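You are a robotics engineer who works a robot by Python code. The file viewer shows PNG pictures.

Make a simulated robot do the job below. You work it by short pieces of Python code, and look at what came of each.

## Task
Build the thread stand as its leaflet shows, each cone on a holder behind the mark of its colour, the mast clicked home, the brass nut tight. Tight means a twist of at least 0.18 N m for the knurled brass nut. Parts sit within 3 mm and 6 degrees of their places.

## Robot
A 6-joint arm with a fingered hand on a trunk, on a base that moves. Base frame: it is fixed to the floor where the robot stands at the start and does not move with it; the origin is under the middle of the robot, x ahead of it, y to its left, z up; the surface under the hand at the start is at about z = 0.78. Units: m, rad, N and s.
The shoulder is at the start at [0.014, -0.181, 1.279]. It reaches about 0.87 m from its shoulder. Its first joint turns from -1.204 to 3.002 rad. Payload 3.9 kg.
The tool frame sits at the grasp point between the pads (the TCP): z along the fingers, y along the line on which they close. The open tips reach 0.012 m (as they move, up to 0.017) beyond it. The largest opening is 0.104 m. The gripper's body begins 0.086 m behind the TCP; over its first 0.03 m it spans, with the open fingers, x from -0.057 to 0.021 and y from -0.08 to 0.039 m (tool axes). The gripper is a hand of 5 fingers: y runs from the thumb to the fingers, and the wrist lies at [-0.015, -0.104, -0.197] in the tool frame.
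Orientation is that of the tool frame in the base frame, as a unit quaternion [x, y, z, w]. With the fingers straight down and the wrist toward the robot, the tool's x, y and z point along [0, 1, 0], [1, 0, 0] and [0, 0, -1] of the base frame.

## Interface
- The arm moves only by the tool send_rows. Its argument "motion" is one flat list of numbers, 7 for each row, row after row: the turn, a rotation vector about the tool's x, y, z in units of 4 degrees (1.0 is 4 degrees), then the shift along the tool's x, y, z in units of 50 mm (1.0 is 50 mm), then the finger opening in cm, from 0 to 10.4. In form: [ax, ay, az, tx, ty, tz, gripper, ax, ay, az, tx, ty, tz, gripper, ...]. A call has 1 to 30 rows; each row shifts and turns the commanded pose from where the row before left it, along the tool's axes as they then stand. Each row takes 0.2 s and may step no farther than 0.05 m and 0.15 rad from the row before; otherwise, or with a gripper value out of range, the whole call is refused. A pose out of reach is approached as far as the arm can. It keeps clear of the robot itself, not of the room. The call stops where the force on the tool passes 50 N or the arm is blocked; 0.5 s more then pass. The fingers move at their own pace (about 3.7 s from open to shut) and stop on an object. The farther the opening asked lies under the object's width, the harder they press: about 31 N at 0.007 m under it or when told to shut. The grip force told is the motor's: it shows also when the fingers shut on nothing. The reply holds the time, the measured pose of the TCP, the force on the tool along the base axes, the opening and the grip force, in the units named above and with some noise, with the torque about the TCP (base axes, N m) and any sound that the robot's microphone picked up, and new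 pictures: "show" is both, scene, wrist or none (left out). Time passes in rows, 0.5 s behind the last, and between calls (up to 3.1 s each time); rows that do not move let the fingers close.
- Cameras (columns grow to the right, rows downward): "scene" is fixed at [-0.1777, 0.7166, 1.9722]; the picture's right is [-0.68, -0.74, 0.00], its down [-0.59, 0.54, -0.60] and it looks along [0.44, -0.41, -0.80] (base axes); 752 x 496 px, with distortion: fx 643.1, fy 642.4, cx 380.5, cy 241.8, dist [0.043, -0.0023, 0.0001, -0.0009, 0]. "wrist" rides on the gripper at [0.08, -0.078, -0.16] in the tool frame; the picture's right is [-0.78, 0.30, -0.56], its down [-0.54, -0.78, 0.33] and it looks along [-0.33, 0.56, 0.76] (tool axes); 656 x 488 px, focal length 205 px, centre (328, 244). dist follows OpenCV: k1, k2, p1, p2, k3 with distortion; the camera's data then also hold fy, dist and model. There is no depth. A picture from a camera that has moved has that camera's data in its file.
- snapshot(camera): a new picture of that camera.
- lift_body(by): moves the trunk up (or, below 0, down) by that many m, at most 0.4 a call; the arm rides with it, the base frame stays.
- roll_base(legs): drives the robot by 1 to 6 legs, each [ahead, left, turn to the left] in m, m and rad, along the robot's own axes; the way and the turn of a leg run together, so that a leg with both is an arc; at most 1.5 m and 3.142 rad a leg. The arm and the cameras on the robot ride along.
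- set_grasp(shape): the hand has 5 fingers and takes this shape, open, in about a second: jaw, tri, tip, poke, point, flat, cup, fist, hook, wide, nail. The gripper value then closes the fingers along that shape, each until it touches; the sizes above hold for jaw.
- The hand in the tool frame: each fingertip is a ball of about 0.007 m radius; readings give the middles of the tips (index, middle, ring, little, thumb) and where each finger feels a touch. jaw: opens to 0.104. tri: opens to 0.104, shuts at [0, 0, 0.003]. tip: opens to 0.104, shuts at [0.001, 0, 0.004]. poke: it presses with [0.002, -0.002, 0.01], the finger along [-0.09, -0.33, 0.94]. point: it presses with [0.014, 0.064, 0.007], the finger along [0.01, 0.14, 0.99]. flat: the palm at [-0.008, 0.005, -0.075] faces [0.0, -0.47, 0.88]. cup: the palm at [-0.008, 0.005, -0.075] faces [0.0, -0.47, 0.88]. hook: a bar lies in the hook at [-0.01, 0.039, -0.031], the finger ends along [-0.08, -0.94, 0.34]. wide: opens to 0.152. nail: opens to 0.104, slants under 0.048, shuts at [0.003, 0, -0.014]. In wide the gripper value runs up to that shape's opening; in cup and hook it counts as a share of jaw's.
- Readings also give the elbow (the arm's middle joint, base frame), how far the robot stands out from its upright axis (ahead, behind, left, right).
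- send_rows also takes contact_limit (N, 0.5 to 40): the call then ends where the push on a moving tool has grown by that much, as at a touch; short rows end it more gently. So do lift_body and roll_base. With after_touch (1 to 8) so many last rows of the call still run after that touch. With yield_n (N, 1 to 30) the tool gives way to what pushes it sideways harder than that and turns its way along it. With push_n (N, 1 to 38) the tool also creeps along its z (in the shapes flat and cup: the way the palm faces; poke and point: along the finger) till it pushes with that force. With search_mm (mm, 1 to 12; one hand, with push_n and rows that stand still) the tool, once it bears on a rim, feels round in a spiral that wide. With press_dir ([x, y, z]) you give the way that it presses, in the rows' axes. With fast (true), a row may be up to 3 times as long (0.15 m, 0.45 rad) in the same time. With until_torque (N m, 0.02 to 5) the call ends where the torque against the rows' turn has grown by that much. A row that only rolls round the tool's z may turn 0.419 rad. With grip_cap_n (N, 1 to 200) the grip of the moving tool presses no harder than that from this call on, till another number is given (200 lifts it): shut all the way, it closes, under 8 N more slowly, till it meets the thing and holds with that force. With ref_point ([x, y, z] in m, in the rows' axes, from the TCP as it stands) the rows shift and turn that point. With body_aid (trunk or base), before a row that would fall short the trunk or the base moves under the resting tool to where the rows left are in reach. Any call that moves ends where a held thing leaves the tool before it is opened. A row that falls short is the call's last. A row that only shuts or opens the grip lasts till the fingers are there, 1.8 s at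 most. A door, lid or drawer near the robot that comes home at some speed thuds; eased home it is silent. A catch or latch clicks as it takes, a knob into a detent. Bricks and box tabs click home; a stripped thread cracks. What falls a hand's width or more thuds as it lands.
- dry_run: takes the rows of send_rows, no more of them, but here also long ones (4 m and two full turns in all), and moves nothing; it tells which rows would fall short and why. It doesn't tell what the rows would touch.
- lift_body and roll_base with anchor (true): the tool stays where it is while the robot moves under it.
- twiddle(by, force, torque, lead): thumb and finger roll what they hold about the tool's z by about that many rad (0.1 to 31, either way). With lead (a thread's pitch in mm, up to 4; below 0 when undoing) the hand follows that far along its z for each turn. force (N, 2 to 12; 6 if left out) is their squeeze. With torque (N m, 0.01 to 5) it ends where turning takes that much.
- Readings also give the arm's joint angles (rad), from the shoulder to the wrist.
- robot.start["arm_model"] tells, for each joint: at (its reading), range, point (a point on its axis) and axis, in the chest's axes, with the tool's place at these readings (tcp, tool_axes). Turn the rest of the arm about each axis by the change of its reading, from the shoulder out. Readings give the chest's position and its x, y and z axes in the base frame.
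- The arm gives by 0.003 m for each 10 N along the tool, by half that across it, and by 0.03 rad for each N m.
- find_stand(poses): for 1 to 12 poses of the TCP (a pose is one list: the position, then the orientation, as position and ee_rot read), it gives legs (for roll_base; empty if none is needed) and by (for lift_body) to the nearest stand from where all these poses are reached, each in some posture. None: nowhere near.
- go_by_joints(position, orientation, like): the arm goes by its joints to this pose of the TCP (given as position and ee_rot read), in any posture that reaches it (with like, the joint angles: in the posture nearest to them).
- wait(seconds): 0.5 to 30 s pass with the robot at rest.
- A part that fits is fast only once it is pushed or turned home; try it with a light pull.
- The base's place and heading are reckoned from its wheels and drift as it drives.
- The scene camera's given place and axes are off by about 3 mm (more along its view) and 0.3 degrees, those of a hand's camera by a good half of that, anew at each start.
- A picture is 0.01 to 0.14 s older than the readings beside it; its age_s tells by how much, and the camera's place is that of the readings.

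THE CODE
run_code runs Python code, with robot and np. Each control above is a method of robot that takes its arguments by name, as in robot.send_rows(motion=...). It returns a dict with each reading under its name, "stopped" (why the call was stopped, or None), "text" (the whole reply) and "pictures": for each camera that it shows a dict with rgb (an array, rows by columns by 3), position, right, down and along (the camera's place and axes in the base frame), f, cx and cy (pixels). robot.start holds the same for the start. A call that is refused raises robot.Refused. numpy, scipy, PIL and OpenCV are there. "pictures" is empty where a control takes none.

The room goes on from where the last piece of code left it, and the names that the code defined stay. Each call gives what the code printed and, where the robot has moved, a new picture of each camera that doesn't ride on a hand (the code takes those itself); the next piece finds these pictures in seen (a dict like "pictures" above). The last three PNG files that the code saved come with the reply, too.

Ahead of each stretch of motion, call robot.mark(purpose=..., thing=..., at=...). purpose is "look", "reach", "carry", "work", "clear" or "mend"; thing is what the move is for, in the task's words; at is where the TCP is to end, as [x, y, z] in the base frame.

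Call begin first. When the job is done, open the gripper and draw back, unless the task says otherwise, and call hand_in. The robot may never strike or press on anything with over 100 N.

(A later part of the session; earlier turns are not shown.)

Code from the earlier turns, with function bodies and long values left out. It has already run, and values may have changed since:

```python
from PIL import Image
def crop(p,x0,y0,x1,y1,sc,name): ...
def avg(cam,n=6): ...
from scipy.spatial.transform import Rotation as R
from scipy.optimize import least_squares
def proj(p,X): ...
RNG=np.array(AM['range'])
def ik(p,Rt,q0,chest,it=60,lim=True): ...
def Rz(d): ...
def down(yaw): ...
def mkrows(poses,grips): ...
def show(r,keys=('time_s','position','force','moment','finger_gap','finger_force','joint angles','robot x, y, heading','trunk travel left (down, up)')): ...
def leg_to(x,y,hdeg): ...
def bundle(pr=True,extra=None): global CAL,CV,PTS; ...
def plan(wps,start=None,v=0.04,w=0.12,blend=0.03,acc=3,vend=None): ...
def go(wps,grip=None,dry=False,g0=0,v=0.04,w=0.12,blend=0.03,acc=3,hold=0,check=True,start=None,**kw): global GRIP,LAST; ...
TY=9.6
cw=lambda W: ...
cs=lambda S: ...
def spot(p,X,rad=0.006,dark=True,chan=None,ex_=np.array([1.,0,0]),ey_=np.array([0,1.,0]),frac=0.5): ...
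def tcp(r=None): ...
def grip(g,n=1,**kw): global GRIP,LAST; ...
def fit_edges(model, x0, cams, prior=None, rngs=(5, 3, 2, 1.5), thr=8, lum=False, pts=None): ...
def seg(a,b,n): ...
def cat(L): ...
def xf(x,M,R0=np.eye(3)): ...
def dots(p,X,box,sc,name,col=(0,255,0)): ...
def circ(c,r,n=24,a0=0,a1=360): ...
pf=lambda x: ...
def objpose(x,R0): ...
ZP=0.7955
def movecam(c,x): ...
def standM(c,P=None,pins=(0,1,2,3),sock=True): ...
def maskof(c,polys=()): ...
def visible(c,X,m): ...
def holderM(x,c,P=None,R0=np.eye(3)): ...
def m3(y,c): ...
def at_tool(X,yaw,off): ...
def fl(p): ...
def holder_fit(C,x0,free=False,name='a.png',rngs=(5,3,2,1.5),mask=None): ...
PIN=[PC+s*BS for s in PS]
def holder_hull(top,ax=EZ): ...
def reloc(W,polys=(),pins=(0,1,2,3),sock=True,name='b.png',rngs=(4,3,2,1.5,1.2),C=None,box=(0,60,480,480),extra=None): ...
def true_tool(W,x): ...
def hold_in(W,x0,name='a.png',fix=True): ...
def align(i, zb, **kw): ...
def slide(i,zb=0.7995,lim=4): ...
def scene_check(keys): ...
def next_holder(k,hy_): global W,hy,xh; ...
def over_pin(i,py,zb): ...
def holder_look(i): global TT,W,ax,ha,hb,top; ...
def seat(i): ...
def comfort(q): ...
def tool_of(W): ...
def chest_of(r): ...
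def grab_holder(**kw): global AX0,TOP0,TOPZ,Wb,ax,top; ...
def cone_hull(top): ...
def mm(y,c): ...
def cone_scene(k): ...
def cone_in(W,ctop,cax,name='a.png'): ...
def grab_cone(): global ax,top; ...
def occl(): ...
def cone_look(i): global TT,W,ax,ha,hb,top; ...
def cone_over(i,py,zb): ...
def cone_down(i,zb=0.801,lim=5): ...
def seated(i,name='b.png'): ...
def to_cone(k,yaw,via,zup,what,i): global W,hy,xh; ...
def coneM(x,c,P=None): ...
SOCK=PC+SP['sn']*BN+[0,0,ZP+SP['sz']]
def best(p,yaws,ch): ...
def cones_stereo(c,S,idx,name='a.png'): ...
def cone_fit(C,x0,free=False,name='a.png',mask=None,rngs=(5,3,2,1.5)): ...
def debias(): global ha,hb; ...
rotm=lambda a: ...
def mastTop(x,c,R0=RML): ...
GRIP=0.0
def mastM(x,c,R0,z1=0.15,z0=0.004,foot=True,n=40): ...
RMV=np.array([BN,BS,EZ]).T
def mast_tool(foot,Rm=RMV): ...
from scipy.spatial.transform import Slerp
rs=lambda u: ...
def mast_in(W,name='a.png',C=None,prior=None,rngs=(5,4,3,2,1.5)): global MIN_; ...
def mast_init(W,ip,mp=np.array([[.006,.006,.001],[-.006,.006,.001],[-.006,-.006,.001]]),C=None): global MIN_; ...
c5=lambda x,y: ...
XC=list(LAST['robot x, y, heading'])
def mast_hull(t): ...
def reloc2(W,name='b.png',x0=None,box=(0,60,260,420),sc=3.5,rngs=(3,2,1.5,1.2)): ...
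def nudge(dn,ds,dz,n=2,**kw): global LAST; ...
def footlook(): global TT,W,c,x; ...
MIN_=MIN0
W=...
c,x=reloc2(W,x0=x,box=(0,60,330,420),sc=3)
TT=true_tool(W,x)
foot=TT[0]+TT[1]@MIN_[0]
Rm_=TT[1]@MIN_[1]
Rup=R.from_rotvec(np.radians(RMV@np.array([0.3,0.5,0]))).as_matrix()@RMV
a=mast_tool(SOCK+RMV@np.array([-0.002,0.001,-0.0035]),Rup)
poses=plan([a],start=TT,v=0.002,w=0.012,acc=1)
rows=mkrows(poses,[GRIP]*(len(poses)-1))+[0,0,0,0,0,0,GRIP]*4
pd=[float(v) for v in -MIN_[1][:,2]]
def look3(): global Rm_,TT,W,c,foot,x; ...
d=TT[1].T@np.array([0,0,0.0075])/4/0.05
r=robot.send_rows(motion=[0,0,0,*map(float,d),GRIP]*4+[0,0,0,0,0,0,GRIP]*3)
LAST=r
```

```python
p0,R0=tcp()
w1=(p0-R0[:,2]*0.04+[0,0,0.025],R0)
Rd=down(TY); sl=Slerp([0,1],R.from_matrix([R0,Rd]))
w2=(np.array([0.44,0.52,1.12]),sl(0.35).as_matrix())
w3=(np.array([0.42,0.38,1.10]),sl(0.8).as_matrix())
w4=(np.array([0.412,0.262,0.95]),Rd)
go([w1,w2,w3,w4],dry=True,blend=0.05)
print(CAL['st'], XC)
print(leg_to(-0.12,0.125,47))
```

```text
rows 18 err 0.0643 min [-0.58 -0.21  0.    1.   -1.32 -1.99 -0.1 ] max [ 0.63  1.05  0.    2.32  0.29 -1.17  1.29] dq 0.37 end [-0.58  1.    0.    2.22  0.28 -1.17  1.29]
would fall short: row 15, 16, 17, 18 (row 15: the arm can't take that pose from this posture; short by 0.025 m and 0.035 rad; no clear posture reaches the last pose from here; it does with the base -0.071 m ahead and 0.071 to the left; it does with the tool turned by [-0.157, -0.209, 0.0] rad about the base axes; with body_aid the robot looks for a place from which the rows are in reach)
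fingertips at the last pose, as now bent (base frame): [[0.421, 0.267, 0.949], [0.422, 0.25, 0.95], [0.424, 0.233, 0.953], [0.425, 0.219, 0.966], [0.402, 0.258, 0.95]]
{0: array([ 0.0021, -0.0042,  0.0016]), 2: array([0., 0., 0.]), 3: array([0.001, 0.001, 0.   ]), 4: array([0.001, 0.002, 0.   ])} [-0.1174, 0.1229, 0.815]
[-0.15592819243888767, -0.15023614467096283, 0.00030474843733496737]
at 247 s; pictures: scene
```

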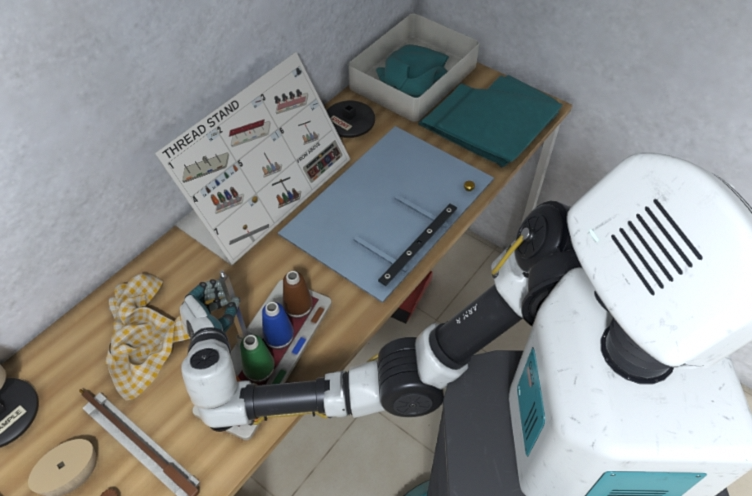

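```python
def chest_at(X,Y,H,dz=0):
    cp,cR=chest_of(LAST); x0,y0,h0=LAST['robot x, y, heading']; D=Rz(H-np.degrees(h0))
    return D@(cp-[x0,y0,0])+[X,Y,dz],D@cR
def marg(q):
    lo=RNG[:,0].copy(); lo[1]=-0.26; m=np.minimum(q-lo,RNG[:,1]-q); m[2]=9; return m.min(),m.argmin()
for st in [(-0.12,0.125,47,0),(-0.12,0.125,47,-0.05),(-0.14,0.14,47,0),(-0.12,0.125,30,0),(-0.12,0.16,25,0)]:
    ch=chest_at(*st); print(st); q=np.array([-0.3,0.8,0,2.0,0.2,-1.3,1.1])
    for nm,p,yw in [('pick',(0.4175,0.04,0.8045),9.6),('hov',(0.4175,0.04,0.87),9.6),('hov2',(0.44,0.08,0.92),9.6),('mid',(0.47,0.2,0.98),15),('mid2',(0.48,0.3,1.085),20),('hovp',(0.477,0.481,1.085),22.1),('place',(0.477,0.481,1.043),22.1),('nutp',(0.477,0.4856,1.09),50),('nutp',(0.477,0.4856,1.06),0),('nutp',(0.477,0.4856,1.06),-30),('nut',(0.459,-0.17,0.797),-80),('nuth',(0.459,-0.17,0.86),-80),('nut',(0.459,-0.17,0.797),-40),('nut',(0.459,-0.17,0.797),0)]:
        q,e=ik(p,down(yw),q,ch); print('  ',nm,yw,'e %.3f'%e,q.round(2),'m %.2f j%d'%marg(q))
```

```text
(-0.12, 0.125, 47, 0)
   pick 9.6 e 0.000 [-0.46  0.6   0.    1.76 -0.02 -0.86  1.06] m 0.69 j0
   hov 9.6 e 0.000 [-0.6   0.85  0.    1.98  0.07 -0.97  1.27] m 0.53 j3
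   hov2 9.6 e 0.000 [-0.43  0.86  0.    2.05  0.18 -1.17  1.16] m 0.46 j3
   mid 15 e 0.000 [ 0.14  0.42  0.    1.93  0.06 -1.52  0.63] m 0.49 j5
   mid2 20 e 0.000 [ 0.56  0.17  0.    1.78 -0.11 -1.75  0.37] m 0.26 j5
   hovp 22.1 e 0.000 [ 0.9  -0.15  0.    1.12 -0.4  -1.44  0.46] m 0.11 j1
   place 22.1 e 0.000 [ 0.85 -0.15  0.    1.08 -0.41 -1.35  0.49] m 0.11 j1
   nutp 50 e 0.000 [ 0.91 -0.06  0.    1.19 -0.02 -1.45 -0.02] m 0.20 j1
   nutp 0 e 0.000 [ 0.96 -0.2   0.    0.87 -0.63 -1.44  0.91] m 0.06 j1
   nutp -30 e 0.000 [ 1.25 -0.21  0.    0.26 -0.71 -1.51  1.59] m 0.05 j1
   nut -80 e 0.000 [-0.32  0.8   0.    1.38  0.3  -1.48  2.22] m 0.53 j5
   nuth -80 e 0.000 [-0.56  1.1   0.    1.65  0.59 -1.52  2.43] m 0.49 j5
   nut -40 e 0.000 [-0.66  0.93  0.    1.53  0.15 -0.98  1.97] m 0.49 j0
   nut 0 e 0.000 [-0.89  1.05  0.    1.38 -0.2  -0.31  1.91] m 0.26 j0
(-0.12, 0.125, 47, -0.05)
   pick 9.6 e 0.000 [-0.56  0.78  0.    1.93  0.05 -0.96  1.2 ] m 0.58 j3
   hov 9.6 e 0.021 [-0.94  1.44  0.    2.1   0.06 -0.89  1.92] m 0.21 j0
   hov2 9.6 e 0.010 [-0.67  1.37  0.    2.18  0.3  -1.07  1.65] m 0.34 j3
   mid 15 e 0.000 [-0.82  2.18  0.    2.09  0.5  -0.75  2.21] m 0.34 j0
   mid2 20 e 0.020 [-0.67  2.57  0.    2.    0.95 -0.49  2.1 ] m 0.00 j1
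   hovp 22.1 e 0.287 [-0.92  2.57  0.    1.71  1.29 -0.26  2.28] m 0.00 j1
   place 22.1 e 0.283 [-1.    2.57  0.    1.68  1.1  -0.29  2.44] m 0.00 j1
   nutp 50 e 0.196 [-0.95  2.57  0.    1.5   0.65  0.06  2.28] m 0.00 j1
   nutp 0 e 0.397 [-0.99  2.57  0.    1.74  1.76 -0.4   2.44] m 0.00 j1
   nutp -30 e 0.508 [-1.06  2.57  0.    1.58  2.63 -0.69  2.32] m 0.00 j1
   nut -80 e 0.083 [-1.15  1.84  0.    1.69  1.04 -0.9   2.98] m 0.00 j0
   nuth -80 e 0.049 [-0.5   1.1   0.    1.77  0.68 -1.72  2.46] m 0.29 j5
   nut -40 e 0.008 [-1.15  1.46  0.    1.71  0.3  -0.86  2.56] m 0.00 j0
   nut 0 e 0.079 [-1.15  1.6   0.    1.36 -0.88 -0.4   3.  ] m 0.00 j0
(-0.14, 0.14, 47, 0)
   pick 9.6 e 0.000 [-0.46  0.67  0.    1.71  0.04 -0.81  1.07] m 0.69 j0
   hov 9.6 e 0.000 [-0.63  0.95  0.    1.93  0.11 -0.9   1.33] m 0.52 j0
   hov2 9.6 e 0.000 [-0.47  0.98  0.    2.    0.24 -1.08  1.23] m 0.51 j3
   mid 15 e 0.000 [ 0.13  0.51  0.    1.89  0.14 -1.47  0.66] m 0.53 j5
   mid2 20 e 0.000 [ 0.56  0.24  0.    1.76 -0.03 -1.73  0.39] m 0.28 j5
   hovp 22.1 e 0.000 [ 0.91 -0.1   0.    1.11 -0.35 -1.44  0.44] m 0.16 j1
   place 22.1 e 0.000 [ 0.86 -0.1   0.    1.07 -0.36 -1.34  0.46] m 0.16 j1
   nutp 50 e 0.000 [ 0.92 -0.01  0.    1.17  0.03 -1.45 -0.04] m 0.25 j1
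   nutp 0 e 0.000 [ 0.96 -0.15  0.    0.87 -0.59 -1.43  0.89] m 0.11 j1
   nutp -30 e 0.000 [ 1.25 -0.17  0.    0.27 -0.7  -1.49  1.55] m 0.09 j1
   nut -80 e 0.000 [-0.26  0.82  0.    1.28  0.31 -1.43  2.16] m 0.58 j5
   nuth -80 e 0.000 [-0.5   1.08  0.    1.55  0.58 -1.49  2.35] m 0.52 j5
   nut -40 e 0.000 [-0.62  0.94  0.    1.44  0.2  -0.93  1.91] m 0.53 j0
   nut 0 e 0.000 [-0.82  1.03  0.    1.3  -0.07 -0.26  1.75] m 0.33 j0
(-0.12, 0.125, 30, 0)
   pick 9.6 e 0.000 [-0.07  0.25  0.    1.63 -0.02 -0.96  0.46] m 0.51 j1
   hov 9.6 e 0.000 [-0.08  0.3   0.    1.84  0.03 -1.17  0.47] m 0.56 j1
   hov2 9.6 e 0.000 [ 0.09  0.22  0.    1.86 -0.02 -1.34  0.4 ] m 0.48 j1
   mid 15 e 0.000 [ 0.41 -0.06  0.    1.66 -0.22 -1.44  0.23] m 0.20 j1
   mid2 20 e 0.000 [ 0.72 -0.24  0.    1.49 -0.35 -1.57  0.16] m 0.02 j1
   hovp 22.1 e 0.021 [ 1.09 -0.4   0.    0.67 -0.5  -1.22  0.5 ] m -0.14 j1
   place 22.1 e 0.013 [ 1.05 -0.4   0.    0.6  -0.52 -1.12  0.54] m -0.14 j1
   nutp 50 e 0.000 [ 1.11 -0.36  0.    0.74 -0.11 -1.23 -0.08] m -0.10 j1
   nutp 0 e 0.036 [ 1.34 -0.4   0.    0.05 -0.7  -1.09  1.17] m -0.14 j1
   nutp -30 e 0.088 [ 1.36 -0.4   0.    0.03 -0.76 -1.38  1.68] m -0.14 j1
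   nut -80 e 0.000 [ 0.2   0.45  0.    1.1  -0.19 -1.47  1.83] m 0.53 j5
   nuth -80 e 0.000 [ 0.15  0.52  0.    1.34 -0.11 -1.67  1.79] m 0.34 j5
   nut -40 e 0.000 [-0.08  0.56  0.    1.36 -0.07 -1.09  1.35] m 0.82 j1
   nut 0 e 0.000 [-0.24  0.73  0.    1.42  0.35 -0.66  0.67] m 0.91 j0
(-0.12, 0.16, 25, 0)
   pick 9.6 e 0.000 [-0.04  0.24  0.    1.61  0.04 -0.95  0.34] m 0.50 j1
   hov 9.6 e 0.000 [-0.04  0.3   0.    1.81  0.09 -1.16  0.37] m 0.56 j1
   hov2 9.6 e 0.000 [ 0.12  0.21  0.    1.83  0.02 -1.33  0.31] m 0.47 j1
   mid 15 e 0.000 [ 0.42 -0.09  0.    1.66 -0.19 -1.44  0.15] m 0.17 j1
   mid2 20 e 0.000 [ 0.71 -0.28  0.    1.51 -0.33 -1.58  0.09] m -0.02 j1
   hovp 22.1 e 0.066 [ 1.02 -0.4   0.    0.8  -0.51 -1.26  0.4 ] m -0.14 j1
   place 22.1 e 0.058 [ 0.97 -0.4   0.    0.73 -0.52 -1.16  0.43] m -0.14 j1
   nutp 50 e 0.004 [ 1.06 -0.4   0.    0.83 -0.11 -1.28 -0.15] m -0.14 j1
   nutp 0 e 0.088 [ 1.1  -0.4   0.    0.49 -0.74 -1.24  0.95] m -0.14 j1
   nutp -30 e 0.107 [ 1.48 -0.4   0.    0.03 -0.74 -1.27  1.72] m -0.14 j1
   nut -80 e 0.507 [0.62 0.68 0.   0.63 2.86 1.45 3.  ] m 0.00 j4
   nuth -80 e 0.488 [0.59 0.76 0.   0.88 2.86 1.74 3.  ] m 0.00 j4
   nut -40 e 0.442 [0.32 0.79 0.   1.12 2.86 1.45 3.  ] m 0.00 j4
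   nut 0 e 0.491 [0.06 0.99 0.   1.49 2.86 1.3  3.  ] m 0.00 j4
at 247 s; pictures: none, as the robot has not moved
```

```python
robot.mark(purpose='clear',thing='mast',at=[0.44,0.52,1.12])
d=TT[1].T@np.array([-0.0005,0,-0.003])/0.05
r=robot.send_rows(motion=[0,0,0,*map(float,d),GRIP]+[0,0,0,0,0,0,4.4]); LAST=r; GRIP=4.4; show(r); print(r['fingertips'])
p0,R0=tcp()
w1=(p0-R0[:,2]*0.04+[0,0,0.025],R0)
w2=(np.array([0.44,0.525,1.125]),sl(0.35).as_matrix())
w3=(np.array([0.44,0.42,1.11]),sl(0.8).as_matrix())
w4=(np.array([0.45,0.34,1.02]),Rd)
if r['finger_gap']>0.035:
    r=go([w1,w2,w3,w4],blend=0.05)
    if r is not None and not r['stopped']:
        robot.mark(purpose='reach',thing='guide bar',at=[0.418,0.040,0.805])
        r=robot.roll_base(legs=[leg_to(-0.13,0.14,47)]); LAST=r; show(r)
        CUR=5; CAL['st'][5]=np.array([0.003,0.001,0.0])
        W=avg('wrist',4); Image.fromarray(W['rgb']).resize((1312,976),Image.BICUBIC).save('a.png')
```

```text
stopped: None {'time_s': 248.2, 'position': [0.474, 0.4886, 0.9685], 'force': [0.0, 0.2, 0.5], 'moment': [-0.01, 0.0, 0.03], 'finger_gap': 0.0438, 'finger_force': 0.1, 'joint angles': [0.497, -0.127, 0.0, 0.998, -1.302, -1.363, 0.127], 'robot x, y, heading': [-0.1235, 0.3416, 0.82], 'trunk travel left (down, up)': [-0.442, 0.015]}
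  extra: {"joints allow a turn about the tool's z of": [0.873, -1.571]}
[[0.0061, 0.0294, 0.0039], [-0.0107, 0.0289, 0.0039], [-0.0273, 0.0288, -0.0006], [-0.0418, 0.0317, -0.0114], [-0.0002, -0.0303, 0.0033]]
rows 16 err 0.0001 min [-0.18 -0.22  0.    0.99 -1.32 -1.95 -0.09] max [ 0.66  0.93  0.    2.19  0.35 -1.36  1.12] dq 0.26 end [-0.18  0.93  0.    2.19  0.35 -1.49  1.12]
stopped: None {'time_s': 252.7, 'position': [0.4514, 0.3375, 1.0215], 'force': [-0.1, 0.7, -0.3], 'moment': [-0.02, 0.02, 0.01], 'finger_gap': 0.044, 'finger_force': 0.0, 'joint angles': [-0.15, 0.908, 0.0, 2.199, 0.346, -1.524, 1.087], 'robot x, y, heading': [-0.1235, 0.3416, 0.82], 'trunk travel left (down, up)': [-0.442, 0.015]}
  extra: {"joints allow a turn about the tool's z of": [0.698, 0.0]}
  off target mm [ 2.  -0.4  1.8] deg [-0.33 -0.09  0.16]
stopped: None {'time_s': 255.0, 'position': [0.4435, 0.1374, 1.0221], 'force': [0.1, 0.3, -0.3], 'moment': [-0.02, -0.02, -0.01], 'finger_gap': 0.044, 'finger_force': 0.1, 'joint angles': [-0.15, 0.904, 0.0, 2.201, 0.342, -1.524, 1.093], 'robot x, y, heading': [-0.1349, 0.1383, 0.82], 'trunk travel left (down, up)': [-0.442, 0.015]}
at 255 s; pictures: scene, a.png
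```

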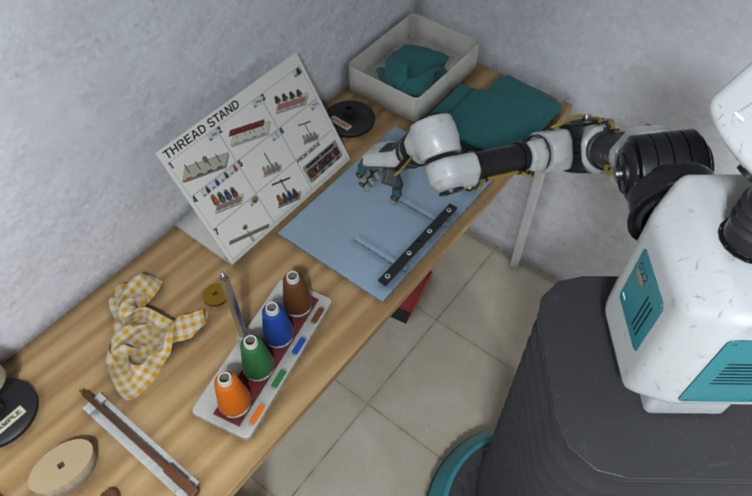

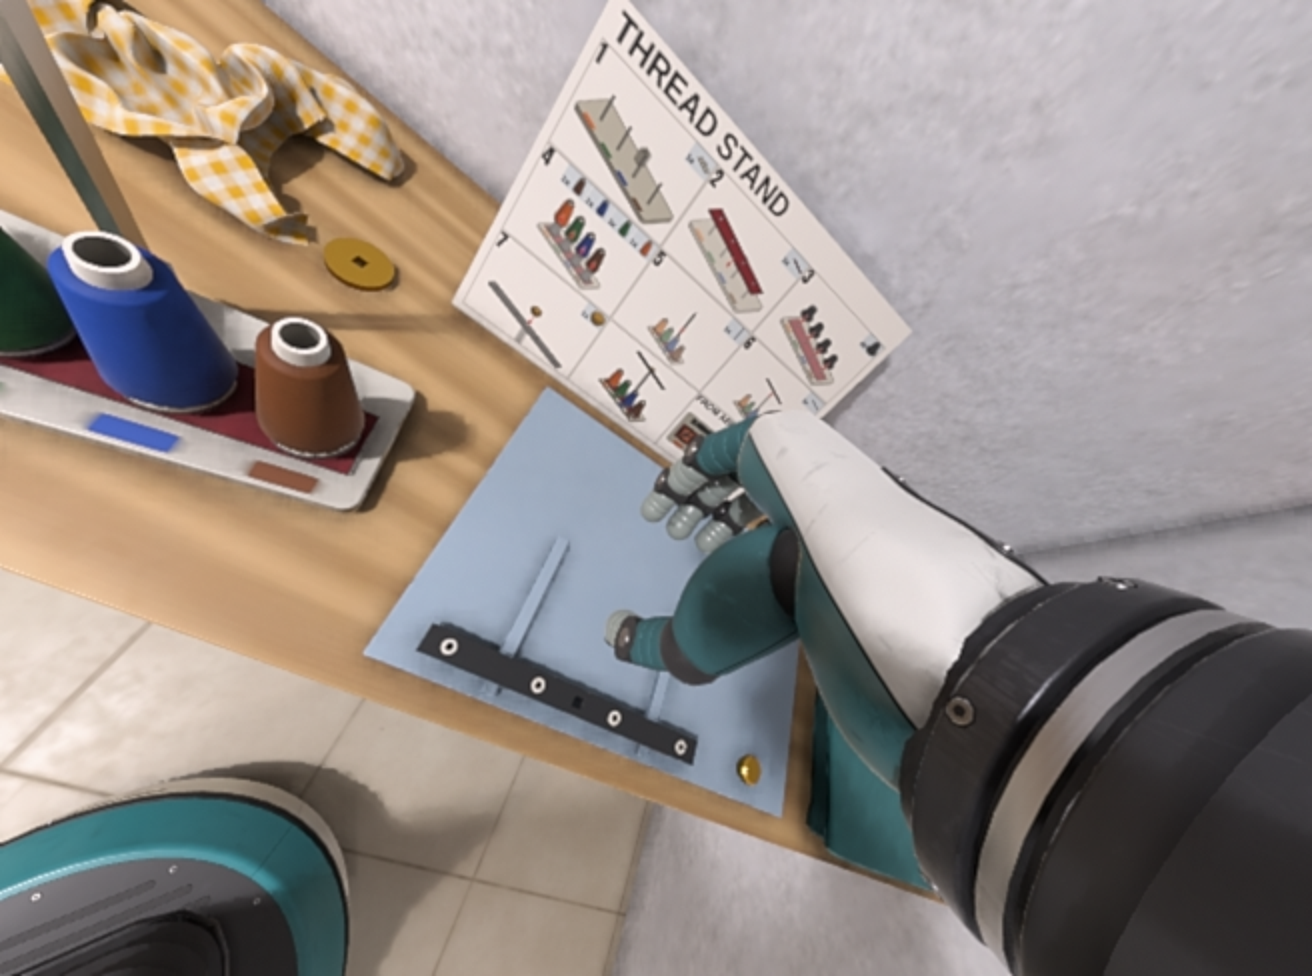

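```python
mast_hull_old=mast_hull
MAST0=np.array([SOCK[0],SOCK[1],ZP])
mast_hull=lambda tt:np.array([MAST0+RMV@np.array([a*.007,b*.007,h]) for a in (-1,1) for b in (-1,1) for h in (0.034,0.24)])
c,x=reloc2(W,box=(0,60,420,420),sc=3,rngs=(5,3,2,1.5,1.2)); TT=true_tool(W,x); print(TT[0],tool_of(W)[0])
S=avg('scene',8); Cs=cs(S)
pts=[MAST0+RMV@np.array([a*.006,b*.006,h]) for a in (-1,1) for b in (-1,1) for h in np.linspace(0.034,0.24,20)]+[MAST0+[0,0,0.258]]
dots(Cs,np.array(pts),(205,262,265,350),13,'a.png')
print({k:PTS[k] for k in PTS})
```

```text
reloc mm/mrad [ 0.9  2.2  2.  -2.7  3.1 -0.1] pts [[1.5, 0.7], [0.9, 0.4], [0.5, 0.3], [0.2, -0.3]]
[0.4458 0.1415 1.0229] [0.4454 0.1397 1.021 ]
{'hole4': array([ 0.5304, -0.0565,  0.8007]), 'hole3': array([0.517 , 0.0224, 0.8008]), 'strip c1': array([ 0.5643, -0.0874,  0.7991]), 'strip c2': array([ 0.5081, -0.0964,  0.7996]), 'eye4': array([ 0.4366, -0.0723,  0.8039]), 'nut': array([ 0.4586, -0.1701,  0.8017]), 'masttip': array([ 0.4785, -0.0755,  0.8012]), 'holder3': array([0.5773, 0.061 , 0.8302]), 'holder2': array([0.6198, 0.1359, 0.8301]), 'holder4': array([ 0.6914, -0.1643,  0.8301]), 'brown': array([ 0.6313, -0.0114,  0.8978]), 'green': array([ 0.6876, -0.0855,  0.8978]), 'orange': array([ 0.6164, -0.1731,  0.8978]), 'blue': array([ 0.5335, -0.188 ,  0.8978]), 'mat': array([ 0.4432, -0.2461,  0.7832]), 'mat2': array([ 0.744 , -0.1909,  0.7872]), 'barc': array([ 0.4304, -0.0936,  0.8004]), 'barc2': array([ 0.4502, -0.0902,  0.8018]), 'hole1': array([0.4904, 0.1799, 0.8008]), 'hole2': array([0.5038, 0.101 , 0.8013]), 'eye1': array([0.3968, 0.1641, 0.8039]), 'eye2': array([0.4099, 0.0853, 0.8039]), 'eye3': array([0.4233, 0.0065, 0.8039]), 'barhole': array([0.4173, 0.0451, 0.803 ]), 'holder1': array([0.6072, 0.21  , 0.8302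]), 'mat3': array([0.6719, 0.259 , 0.7839]), 'mat4': array([0.3642, 0.2084, 0.7851]), 'sc3': array([0.515 , 0.2172, 0.7965]), 'sc4': array([0.4565, 0.2088, 0.7989]), 'mastbot': array([0.4362, 0.1768, 0.8076]), 't1': array([0.3805, 0.5759, 0.8639]), 't2': array([0.4106, 0.5018, 0.8639]), 't3': array([0.4407, 0.4277, 0.8639]), 't4': array([0.4708, 0.3536, 0.8639]), 'b1': array([0.3804, 0.576 , 0.7955]), 'b2': array([0.4107, 0.5018, 0.7955]), 'b3': array([0.4407, 0.4277, 0.7955]), 'b4': array([0.4707, 0.3536, 0.7955]), 'sock': array([0.4758, 0.4856, 0.8304]), 'disc': array([0.6251, 0.4622, 0.7887]), 'm1': array([0.3385, 0.5592, 0.7955]), 'm2': array([0.3686, 0.4848, 0.7955]), 'm3': array([0.3988, 0.4106, 0.7955]), 'm4': array([0.4289, 0.3365, 0.7955]), 'h3': array([0.606 , 0.052 , 0.8305])}
at 255 s; pictures: b.png, a.png
```

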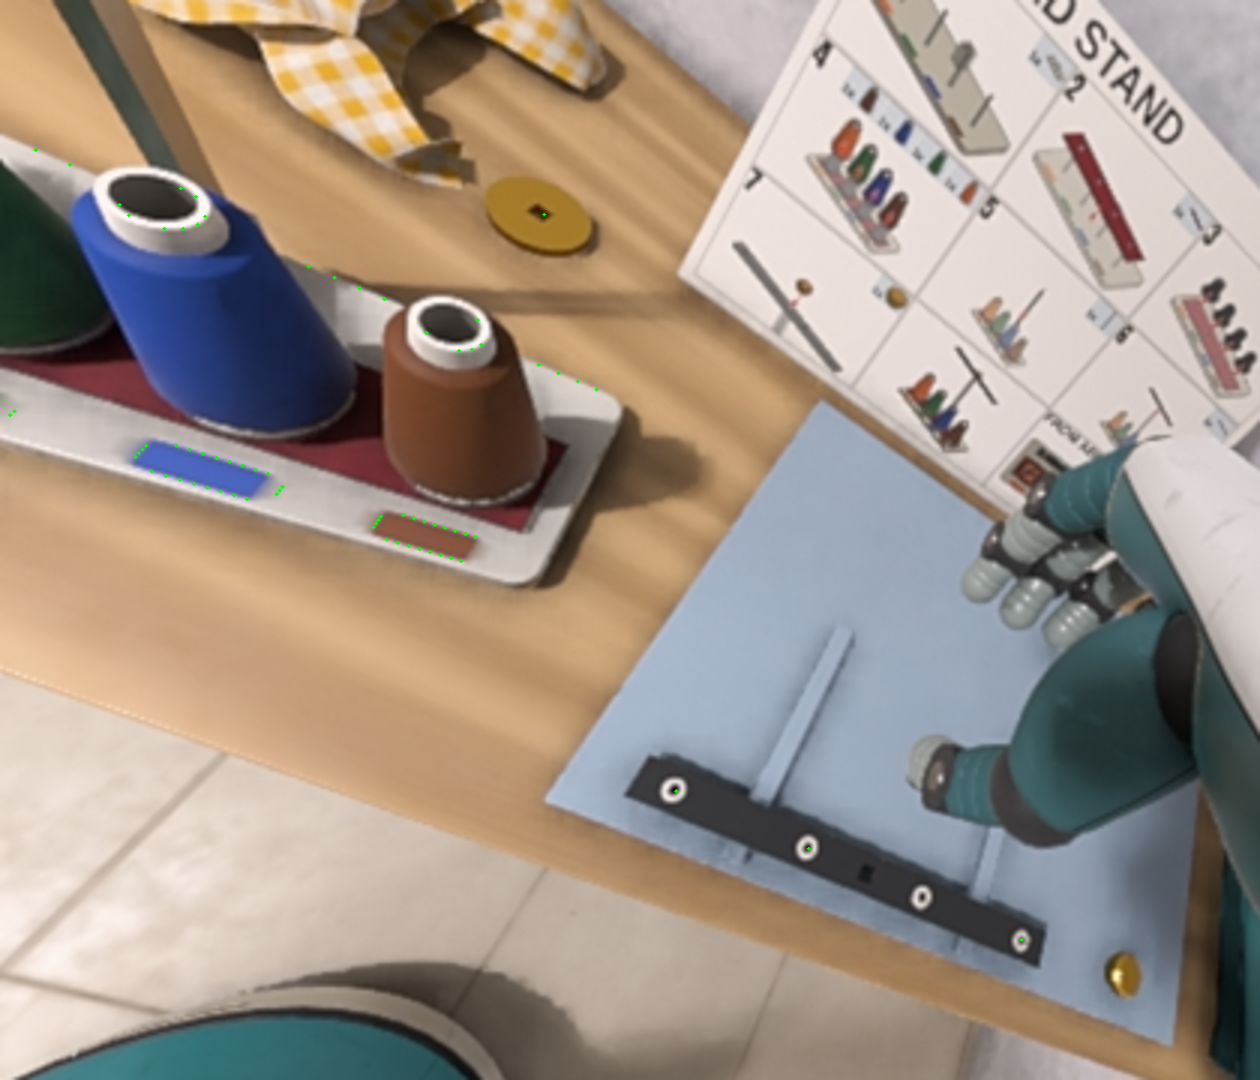

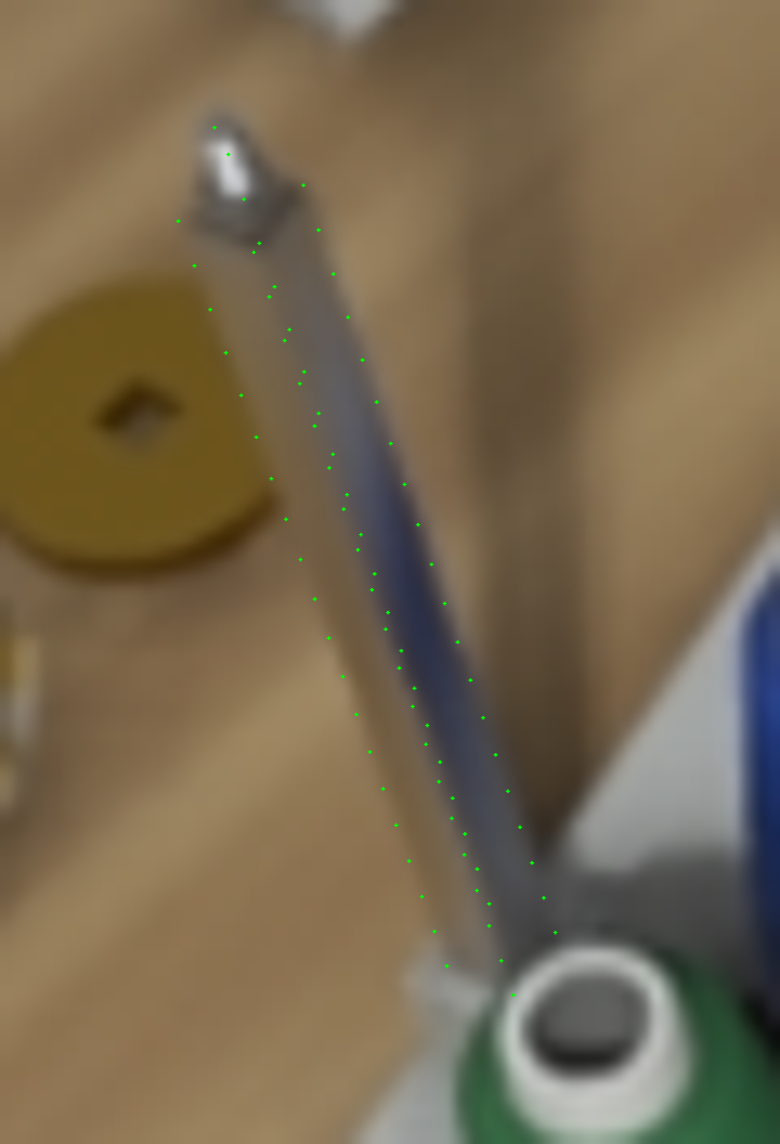

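```python
C=cw(W); c0=movecam(C,x)
P_=[];U_=[]
for k,rad,dk in (('disc',0.012,True),('eye1',0.01,False),('eye2',0.01,False),('eye3',0.01,False),('eye4',0.01,False)):
    P_.append(PTS[k]); U_.append(spot(c0,PTS[k],rad=rad,dark=dk)[1])
P_+= [PTS['m3'],PTS['m4'],PIN[2]+[0,0,0.9148],PIN[3]+[0,0,0.9148]]; U_+=[np.array([201/3,60+469/3]),np.array([425/3,60+536/3]),np.array([152/3,60+196/3]),np.array([450/3,60+323/3])]
P_=np.array(P_);U_=np.array(U_)
s=least_squares(lambda y:np.r_[(proj(movecam(C,y),P_)-U_).ravel(),y/[.006,.006,.002,.003,.003,.008]*0.3],x,x_scale=0.001); print(s.x*1000,s.fun.round(1))
c,x=reloc2(W,x0=s.x,box=(0,60,420,420),sc=3,rngs=(2,1.5,1.2)); TT=true_tool(W,x); print(TT[0],tool_of(W)[0])
X,Tn=standM(Cs,pins=()); v=visible(Cs,X,maskof(Cs,occl())); rings=cat([circ(PIN[j]+[0,0,0.9148],0.009,14) for j in range(4)])
dots(Cs,np.vstack([X[v],rings[0]]),(185,262,340,445),6,'a.png')
```

```text
[-0.8416 -0.2832 -0.9855 -1.4101 -4.236  -0.8033] [-0.1 -0.3 -0.3  0.1 -0.2  0.2  0.1  0.   0.2 -0.2  0.2  0.1  0.3 -0.   0.  -0.1 -0.2  0.1 -0.  -0.  -0.1 -0.1 -0.4 -0. ]
reloc mm/mrad [-0.1  0.1 -0.4 -1.  -2.1 -1.3] pts [[0.0, -0.0], [-0.1, 0.3], [-0.0, 0.3], [0.3, -0.2]]
[0.4456 0.1396 1.0209] [0.4454 0.1397 1.021 ]
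at 255 s; pictures: b.png, a.png
```

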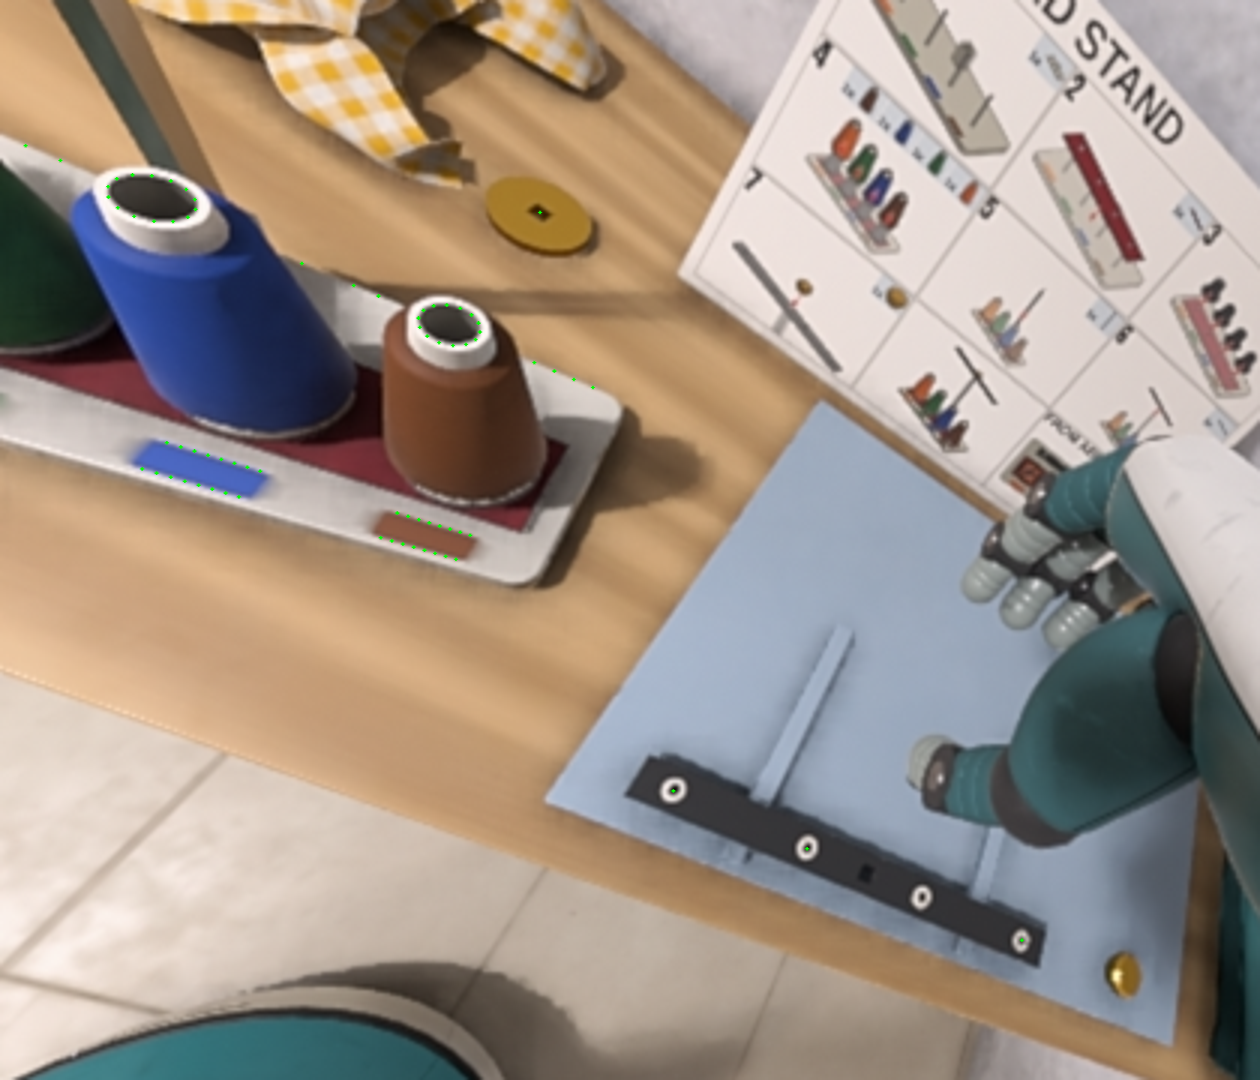

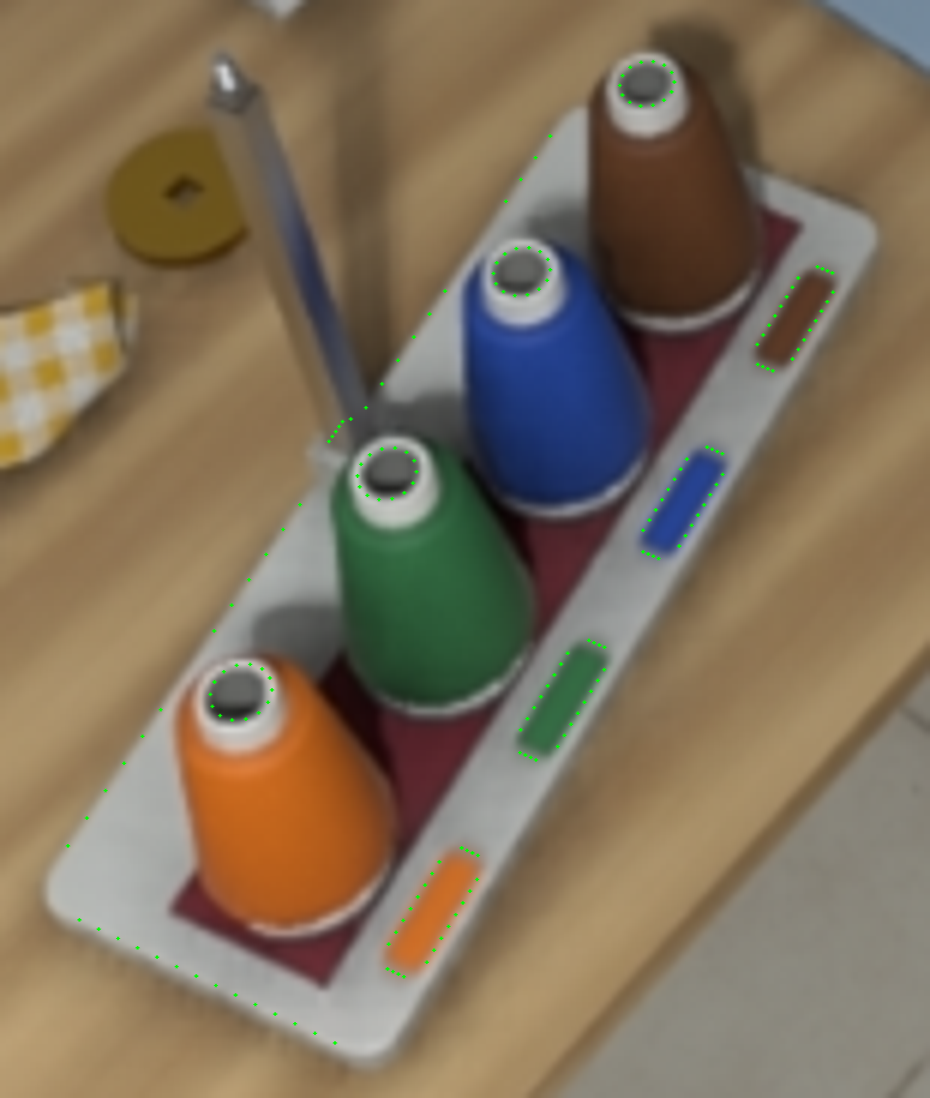

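```python
BAR=np.mean([PTS['eye%d'%i] for i in (1,2,3,4)],0); BAR[2]=0.8027
e=PTS['eye1']-PTS['eye4']; BARY=np.degrees(np.arctan2(-e[0],e[1])); print(BAR,BARY)
r=go([(np.array([0.44,0.10,0.93]),BARY),(BAR+[0,0,0.06],BARY),(BAR+[0,0,0.028],BARY)],start=TT,blend=0.04)
W=avg('wrist',6); crop(W,100,150,460,420,3.5,'a.png')
```

```text
[0.4166 0.0459 0.8027] 9.5587406959638
rows 9 err 0.0001 min [-0.57  0.72  0.    1.84  0.04 -1.52  1.09] max [-0.15  0.91  0.    2.2   0.34 -0.9   1.25] dq 0.11 end [-0.52  0.72  0.    1.84  0.04 -0.9   1.14]
stopped: None {'time_s': 257.8, 'position': [0.4136, 0.0426, 0.8315], 'force': [0.5, 0.0, -0.1], 'moment': [0.0, 0.01, 0.02], 'finger_gap': 0.044, 'finger_force': 0.0, 'joint angles': [-0.525, 0.731, 0.0, 1.854, 0.035, -0.904, 1.152], 'robot x, y, heading': [-0.1349, 0.1383, 0.82], 'trunk travel left (down, up)': [-0.442, 0.015]}
  extra: {"joints allow a turn about the tool's z of": [1.745, -0.873]}
  off target mm [ 0.1 -2.   3.7] deg [ 0.11  0.   -0.02]
at 258 s; pictures: scene, a.png
```

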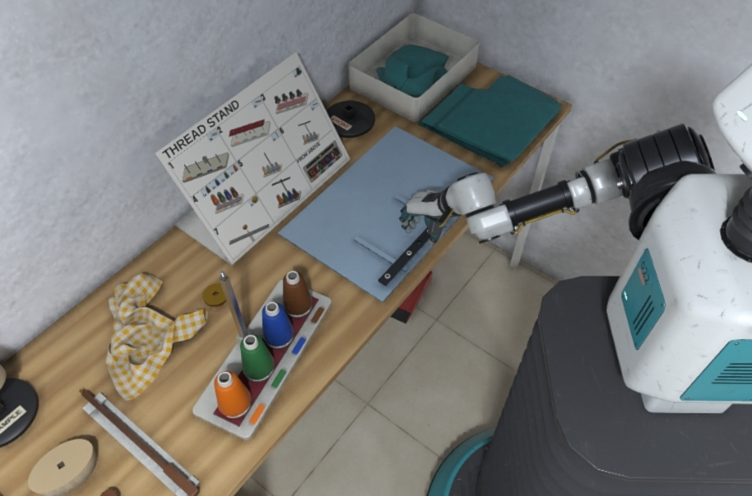

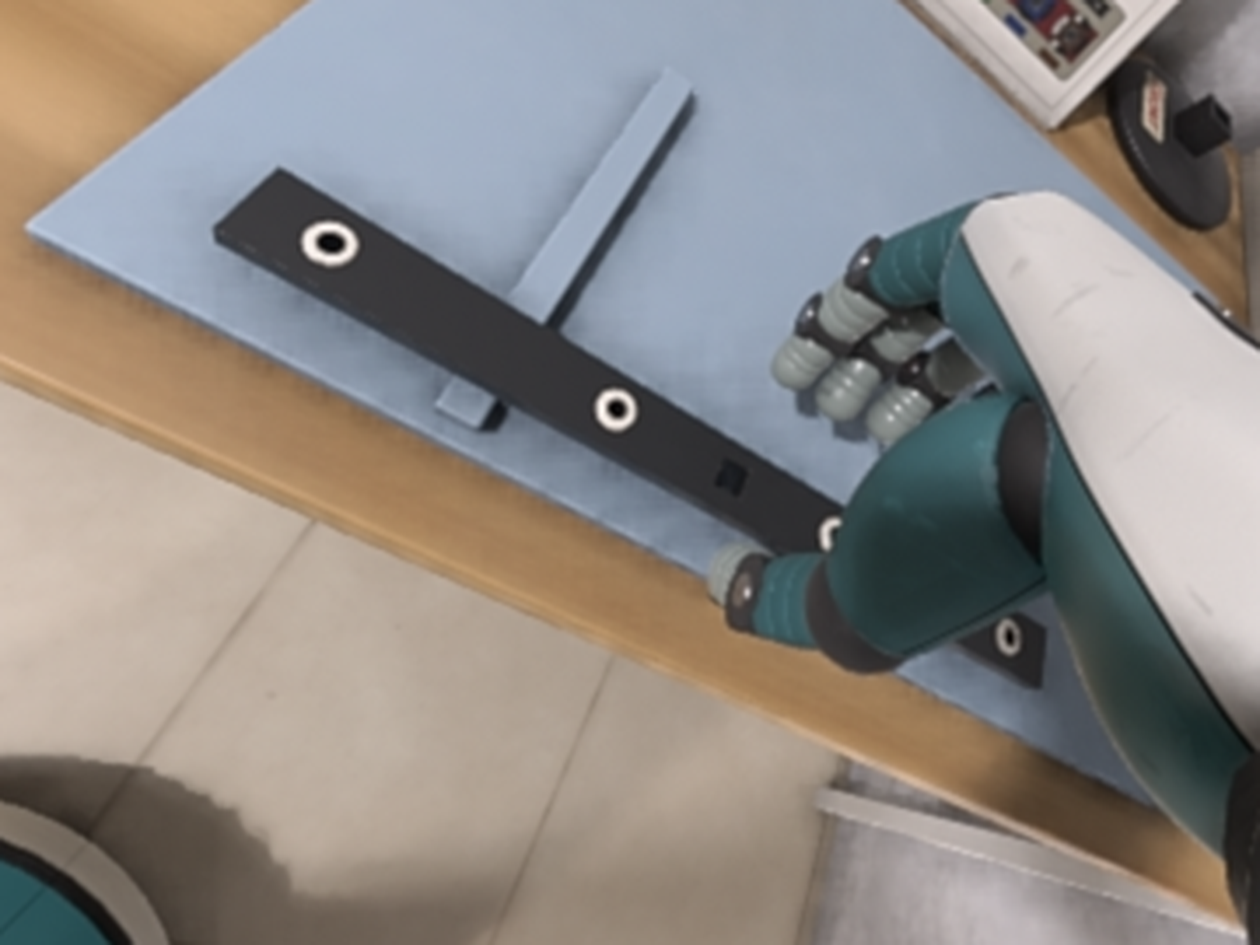

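```python
BP=dict(w=0.011,t=0.006,L=0.14,ro=0.006,ri=0.003,ez=0.001,h=0.0044)
def barM(x,c,R0,P=None,hole=True,eyes=(0.12,0.04,-0.12),smin=0.012):
    P=P or BP; L=[seg([P['w'],smin,0],[P['w'],0.135,0],30),seg([-P['w'],smin,-P['t']],[-P['w'],0.135,-P['t']],30),seg([-0.008,P['L'],0],[0.008,P['L'],0],8)]
    for s in eyes: L+=[circ(np.array([0,s,P['ez']]),P['ro'],14),circ(np.array([0,s,P['ez']]),P['ri'],10)]
    if hole:
        h=P['h'];b=h-0.002
        for sg in (1,-1): L+=[seg([sg*h,-b,0],[sg*h,b,0],4),seg([-b,sg*h,0],[b,sg*h,0],4)]
    return xf(x,cat(L),R0)
C=cw(W); RB=Rz(BARY)
px=lambda u,v:np.array([100+u/3.5,150+v/3.5])
U_=np.array([px(330,243),px(616,409),px(1009,637),px(731,478)]); L_=np.array([[0,.12,.001],[0,.04,.001],[0,-.12,.001],[0,0,0]])
def pf(y): o,Rm=objpose(y,RB); return np.r_[(proj(C,o+L_@Rm.T)-U_).ravel(),(y-np.r_[BAR,0,0,0])/[.005,.005,.005,.005,.005,.01]*0.3]
y0=least_squares(pf,np.r_[BAR,0,0,0],x_scale=0.001).x; print((y0[:3]-BAR)*1000,y0[3:])
ks=['w','t','L','ro','ri','ez','h']
y=fit_edges(lambda y,c:barM(y[:6],c,RB,dict(zip(ks,y[6:]))),np.r_[y0,[BP[k] for k in ks]],[C],prior=np.array([.003]*3+[.003,.003,.01]+[.0003,.001,.001,.001,.001,.0003,.001]),rngs=(2,1.5,1.2),thr=5,lum=True)
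print((y[:3]-BAR)*1000,np.degrees(y[3:6]),dict(zip(ks,(y[6:]*1000).round(2))))
BP=dict(zip(ks,y[6:])); dots(C,barM(y[:6],C,RB)[0],(150,180,420,370),5,'a.png')
ob=objpose(y[:6],RB); t=tool_of(W); print('bar in tool',t[1].T@(ob[0]-t[0])*1000,(t[1].T@ob[1]).round(3))
```

```text
[ 0.1963 -1.0781  2.2183] [ 0.0001  0.0001 -0.0028]
fit: n 168 med px 0.09
[ 0.3118 -1.2144  2.4215] [ 0.0023  0.0007 -0.1436] {'w': np.float64(10.76), 't': np.float64(6.93), 'L': np.float64(139.64), 'ro': np.float64(5.66), 'ri': np.float64(2.68), 'ez': np.float64(0.83), 'h': np.float64(4.44)}
bar in tool [ 0.6595  0.3296 29.2479] [[-0.002  1.     0.002]
 [ 1.     0.002  0.   ]
 [ 0.     0.002 -1.   ]]
at 258 s; pictures: a.png
```

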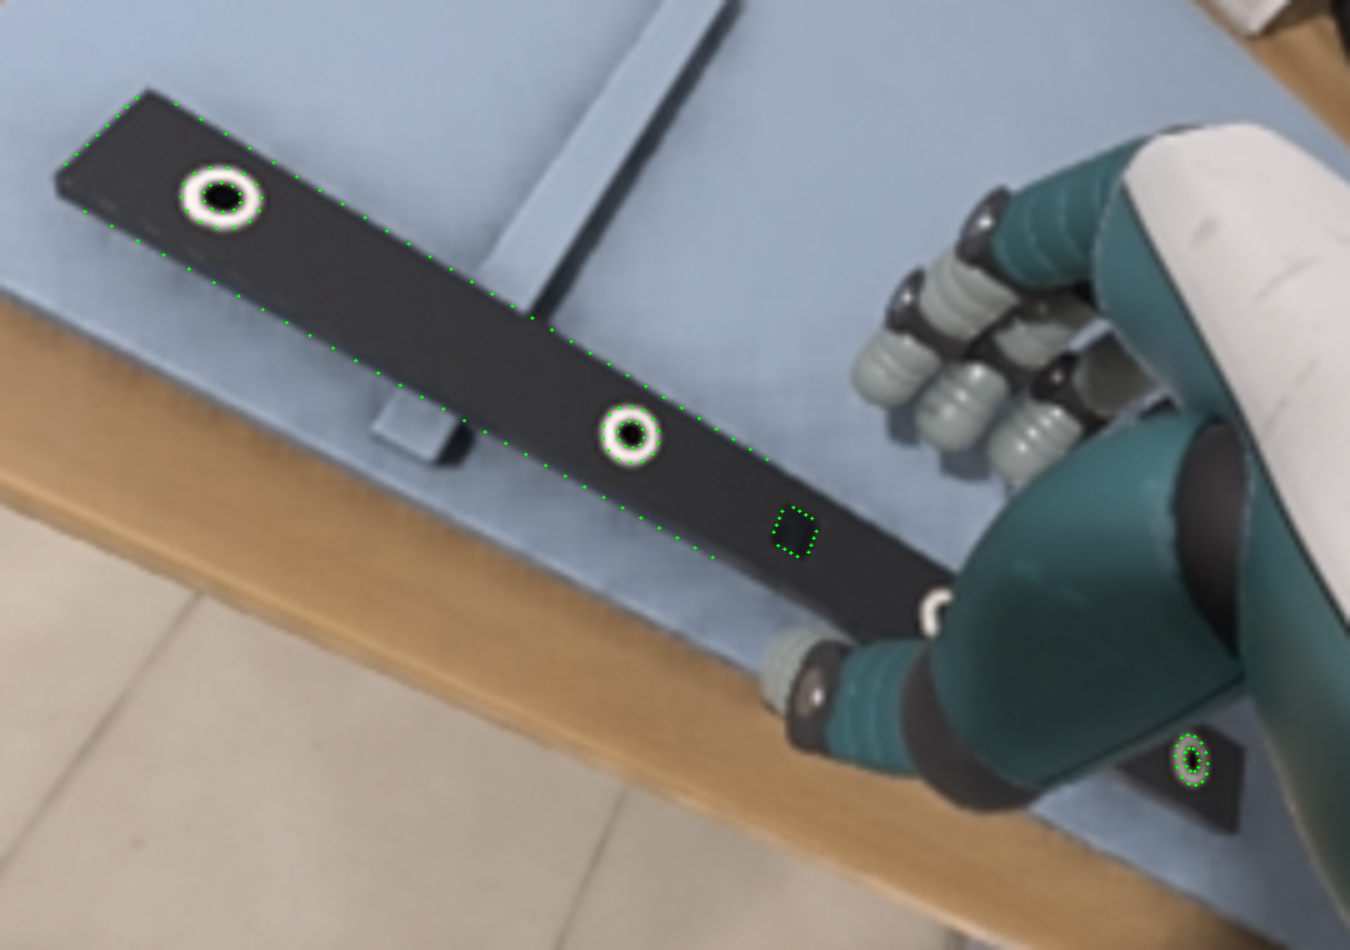

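```python
Rt=ob[1]@np.array([[0,1,0],[1,0,0],[0,0,-1.0]]); pt=ob[0]-Rt@np.array([0.0005,-0.0004,0.0002])
r=go([(pt,Rt)],start=t,v=0.010,acc=2,grip=3.4,check=False)
BIN=None
def bar_in(W,init=None,name='a.png',eyes=(0.12,0.04),prior=None,rngs=(4,3,2,1.5,1.2),hole=True):
    global BIN
    C=cw(W); t=tool_of(W); b=init or BIN; o=t[0]+t[1]@b[0]; Ro=t[1]@b[1]
    L_=np.array([[0,s,.001] for s in eyes]); U_=np.array([spot(C,o+Ro@l,rad=0.01,dark=False)[1] for l in L_])
    def pf(y): oo,Rm=objpose(y,Ro); return np.r_[(proj(C,oo+L_@Rm.T)-U_).ravel(),(y-np.r_[o,0,0,0])/[.002,.002,.002,.02,.02,.03]*0.3]
    y0=least_squares(pf,np.r_[o,0,0,0],x_scale=0.001).x
    y=fit_edges(lambda y,c:barM(y,c,Ro,eyes=eyes,hole=hole),y0,[C],prior=np.array([.003]*3+[.03]*3) if prior is None else prior,rngs=rngs[2:],thr=5,lum=True)
    o2,R2=objpose(y,Ro); BIN=(t[1].T@(o2-t[0]),t[1].T@R2)
    print('bar in tool',(BIN[0]*1000).round(1),'rot deg (tool axes)',np.degrees(R.from_matrix(BIN[1]@np.array([[0,1,0],[1,0,0],[0,0,-1.0]])).as_rotvec()).round(2))
    if name: dots(C,barM(y,C,Ro,eyes=eyes)[0],(140,170,420,370),5,name)
W=avg('wrist',6); bar_in(W,init=(np.array([0.0005,-0.0004,0.0005]),np.array([[0,1,0],[1,0,0],[0,0,-1.0]])),eyes=(0.12,0.04))
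if abs(BIN[0][2]-0.0003)<0.0013 and abs(BIN[0][1])<0.002 and abs(r['force'][2])<2:
    r=grip(0.0,1,grip_cap_n=13)
    W=avg('wrist',6); bar_in(W,name='b.png')
```

```text
stopped: None {'time_s': 259.1, 'position': [0.4148, 0.0434, 0.8025], 'force': [0.4, 0.3, -0.2], 'moment': [-0.02, 0.01, -0.01], 'finger_gap': 0.0351, 'finger_force': 0.1, 'joint angles': [-0.468, 0.635, 0.0, 1.752, 0.0, -0.848, 1.077], 'robot x, y, heading': [-0.1349, 0.1383, 0.82], 'trunk travel left (down, up)': [-0.442, 0.015]}
  extra: {"joints allow a turn about the tool's z of": [2.094, -3.142]}
  off target mm [-0.8 -0.3 -0.8] deg [ 0.13 -0.11  0.09]
fit: n 137 med px 0.09
bar in tool [ 0.3 -0.2  0.1] rot deg (tool axes) [-0.12 -0.17  0.15]
stopped: None {'time_s': 260.7, 'position': [0.4147, 0.0431, 0.8024], 'force': [0.1, 0.5, -0.6], 'moment': [-0.01, -0.03, 0.0], 'finger_gap': 0.0177, 'finger_force': 13.0, 'joint angles': [-0.468, 0.637, 0.0, 1.752, -0.002, -0.848, 1.077], 'robot x, y, heading': [-0.1349, 0.1383, 0.82], 'trunk travel left (down, up)': [-0.442, 0.015]}
  extra: {'mean force': [0.02, 0.27, 0.11], 'touch': [[0.0064, 0.0113, 0.0041], [-0.0108, 0.0089, 0.0048], [-0.0283, 0.0078, -0.0007], None, [0.0004, -0.0117, 0.0031]], "joints allow a turn about the tool's z of": [2.094, -3.142]}
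  tips [[0.006, 0.0153, 0.0045], [-0.0106, 0.0141, 0.0045], [-0.0272, 0.0131, -0.0001], [-0.0411, 0.012, -0.0119], [0.0008, -0.0166, 0.0029]]
fit: n 136 med px 0.09
bar in tool [ 0.8 -1.1  0.1] rot deg (tool axes) [ 0.31 -0.06  5.27]
at 261 s; pictures: scene, a.png, b.png
```

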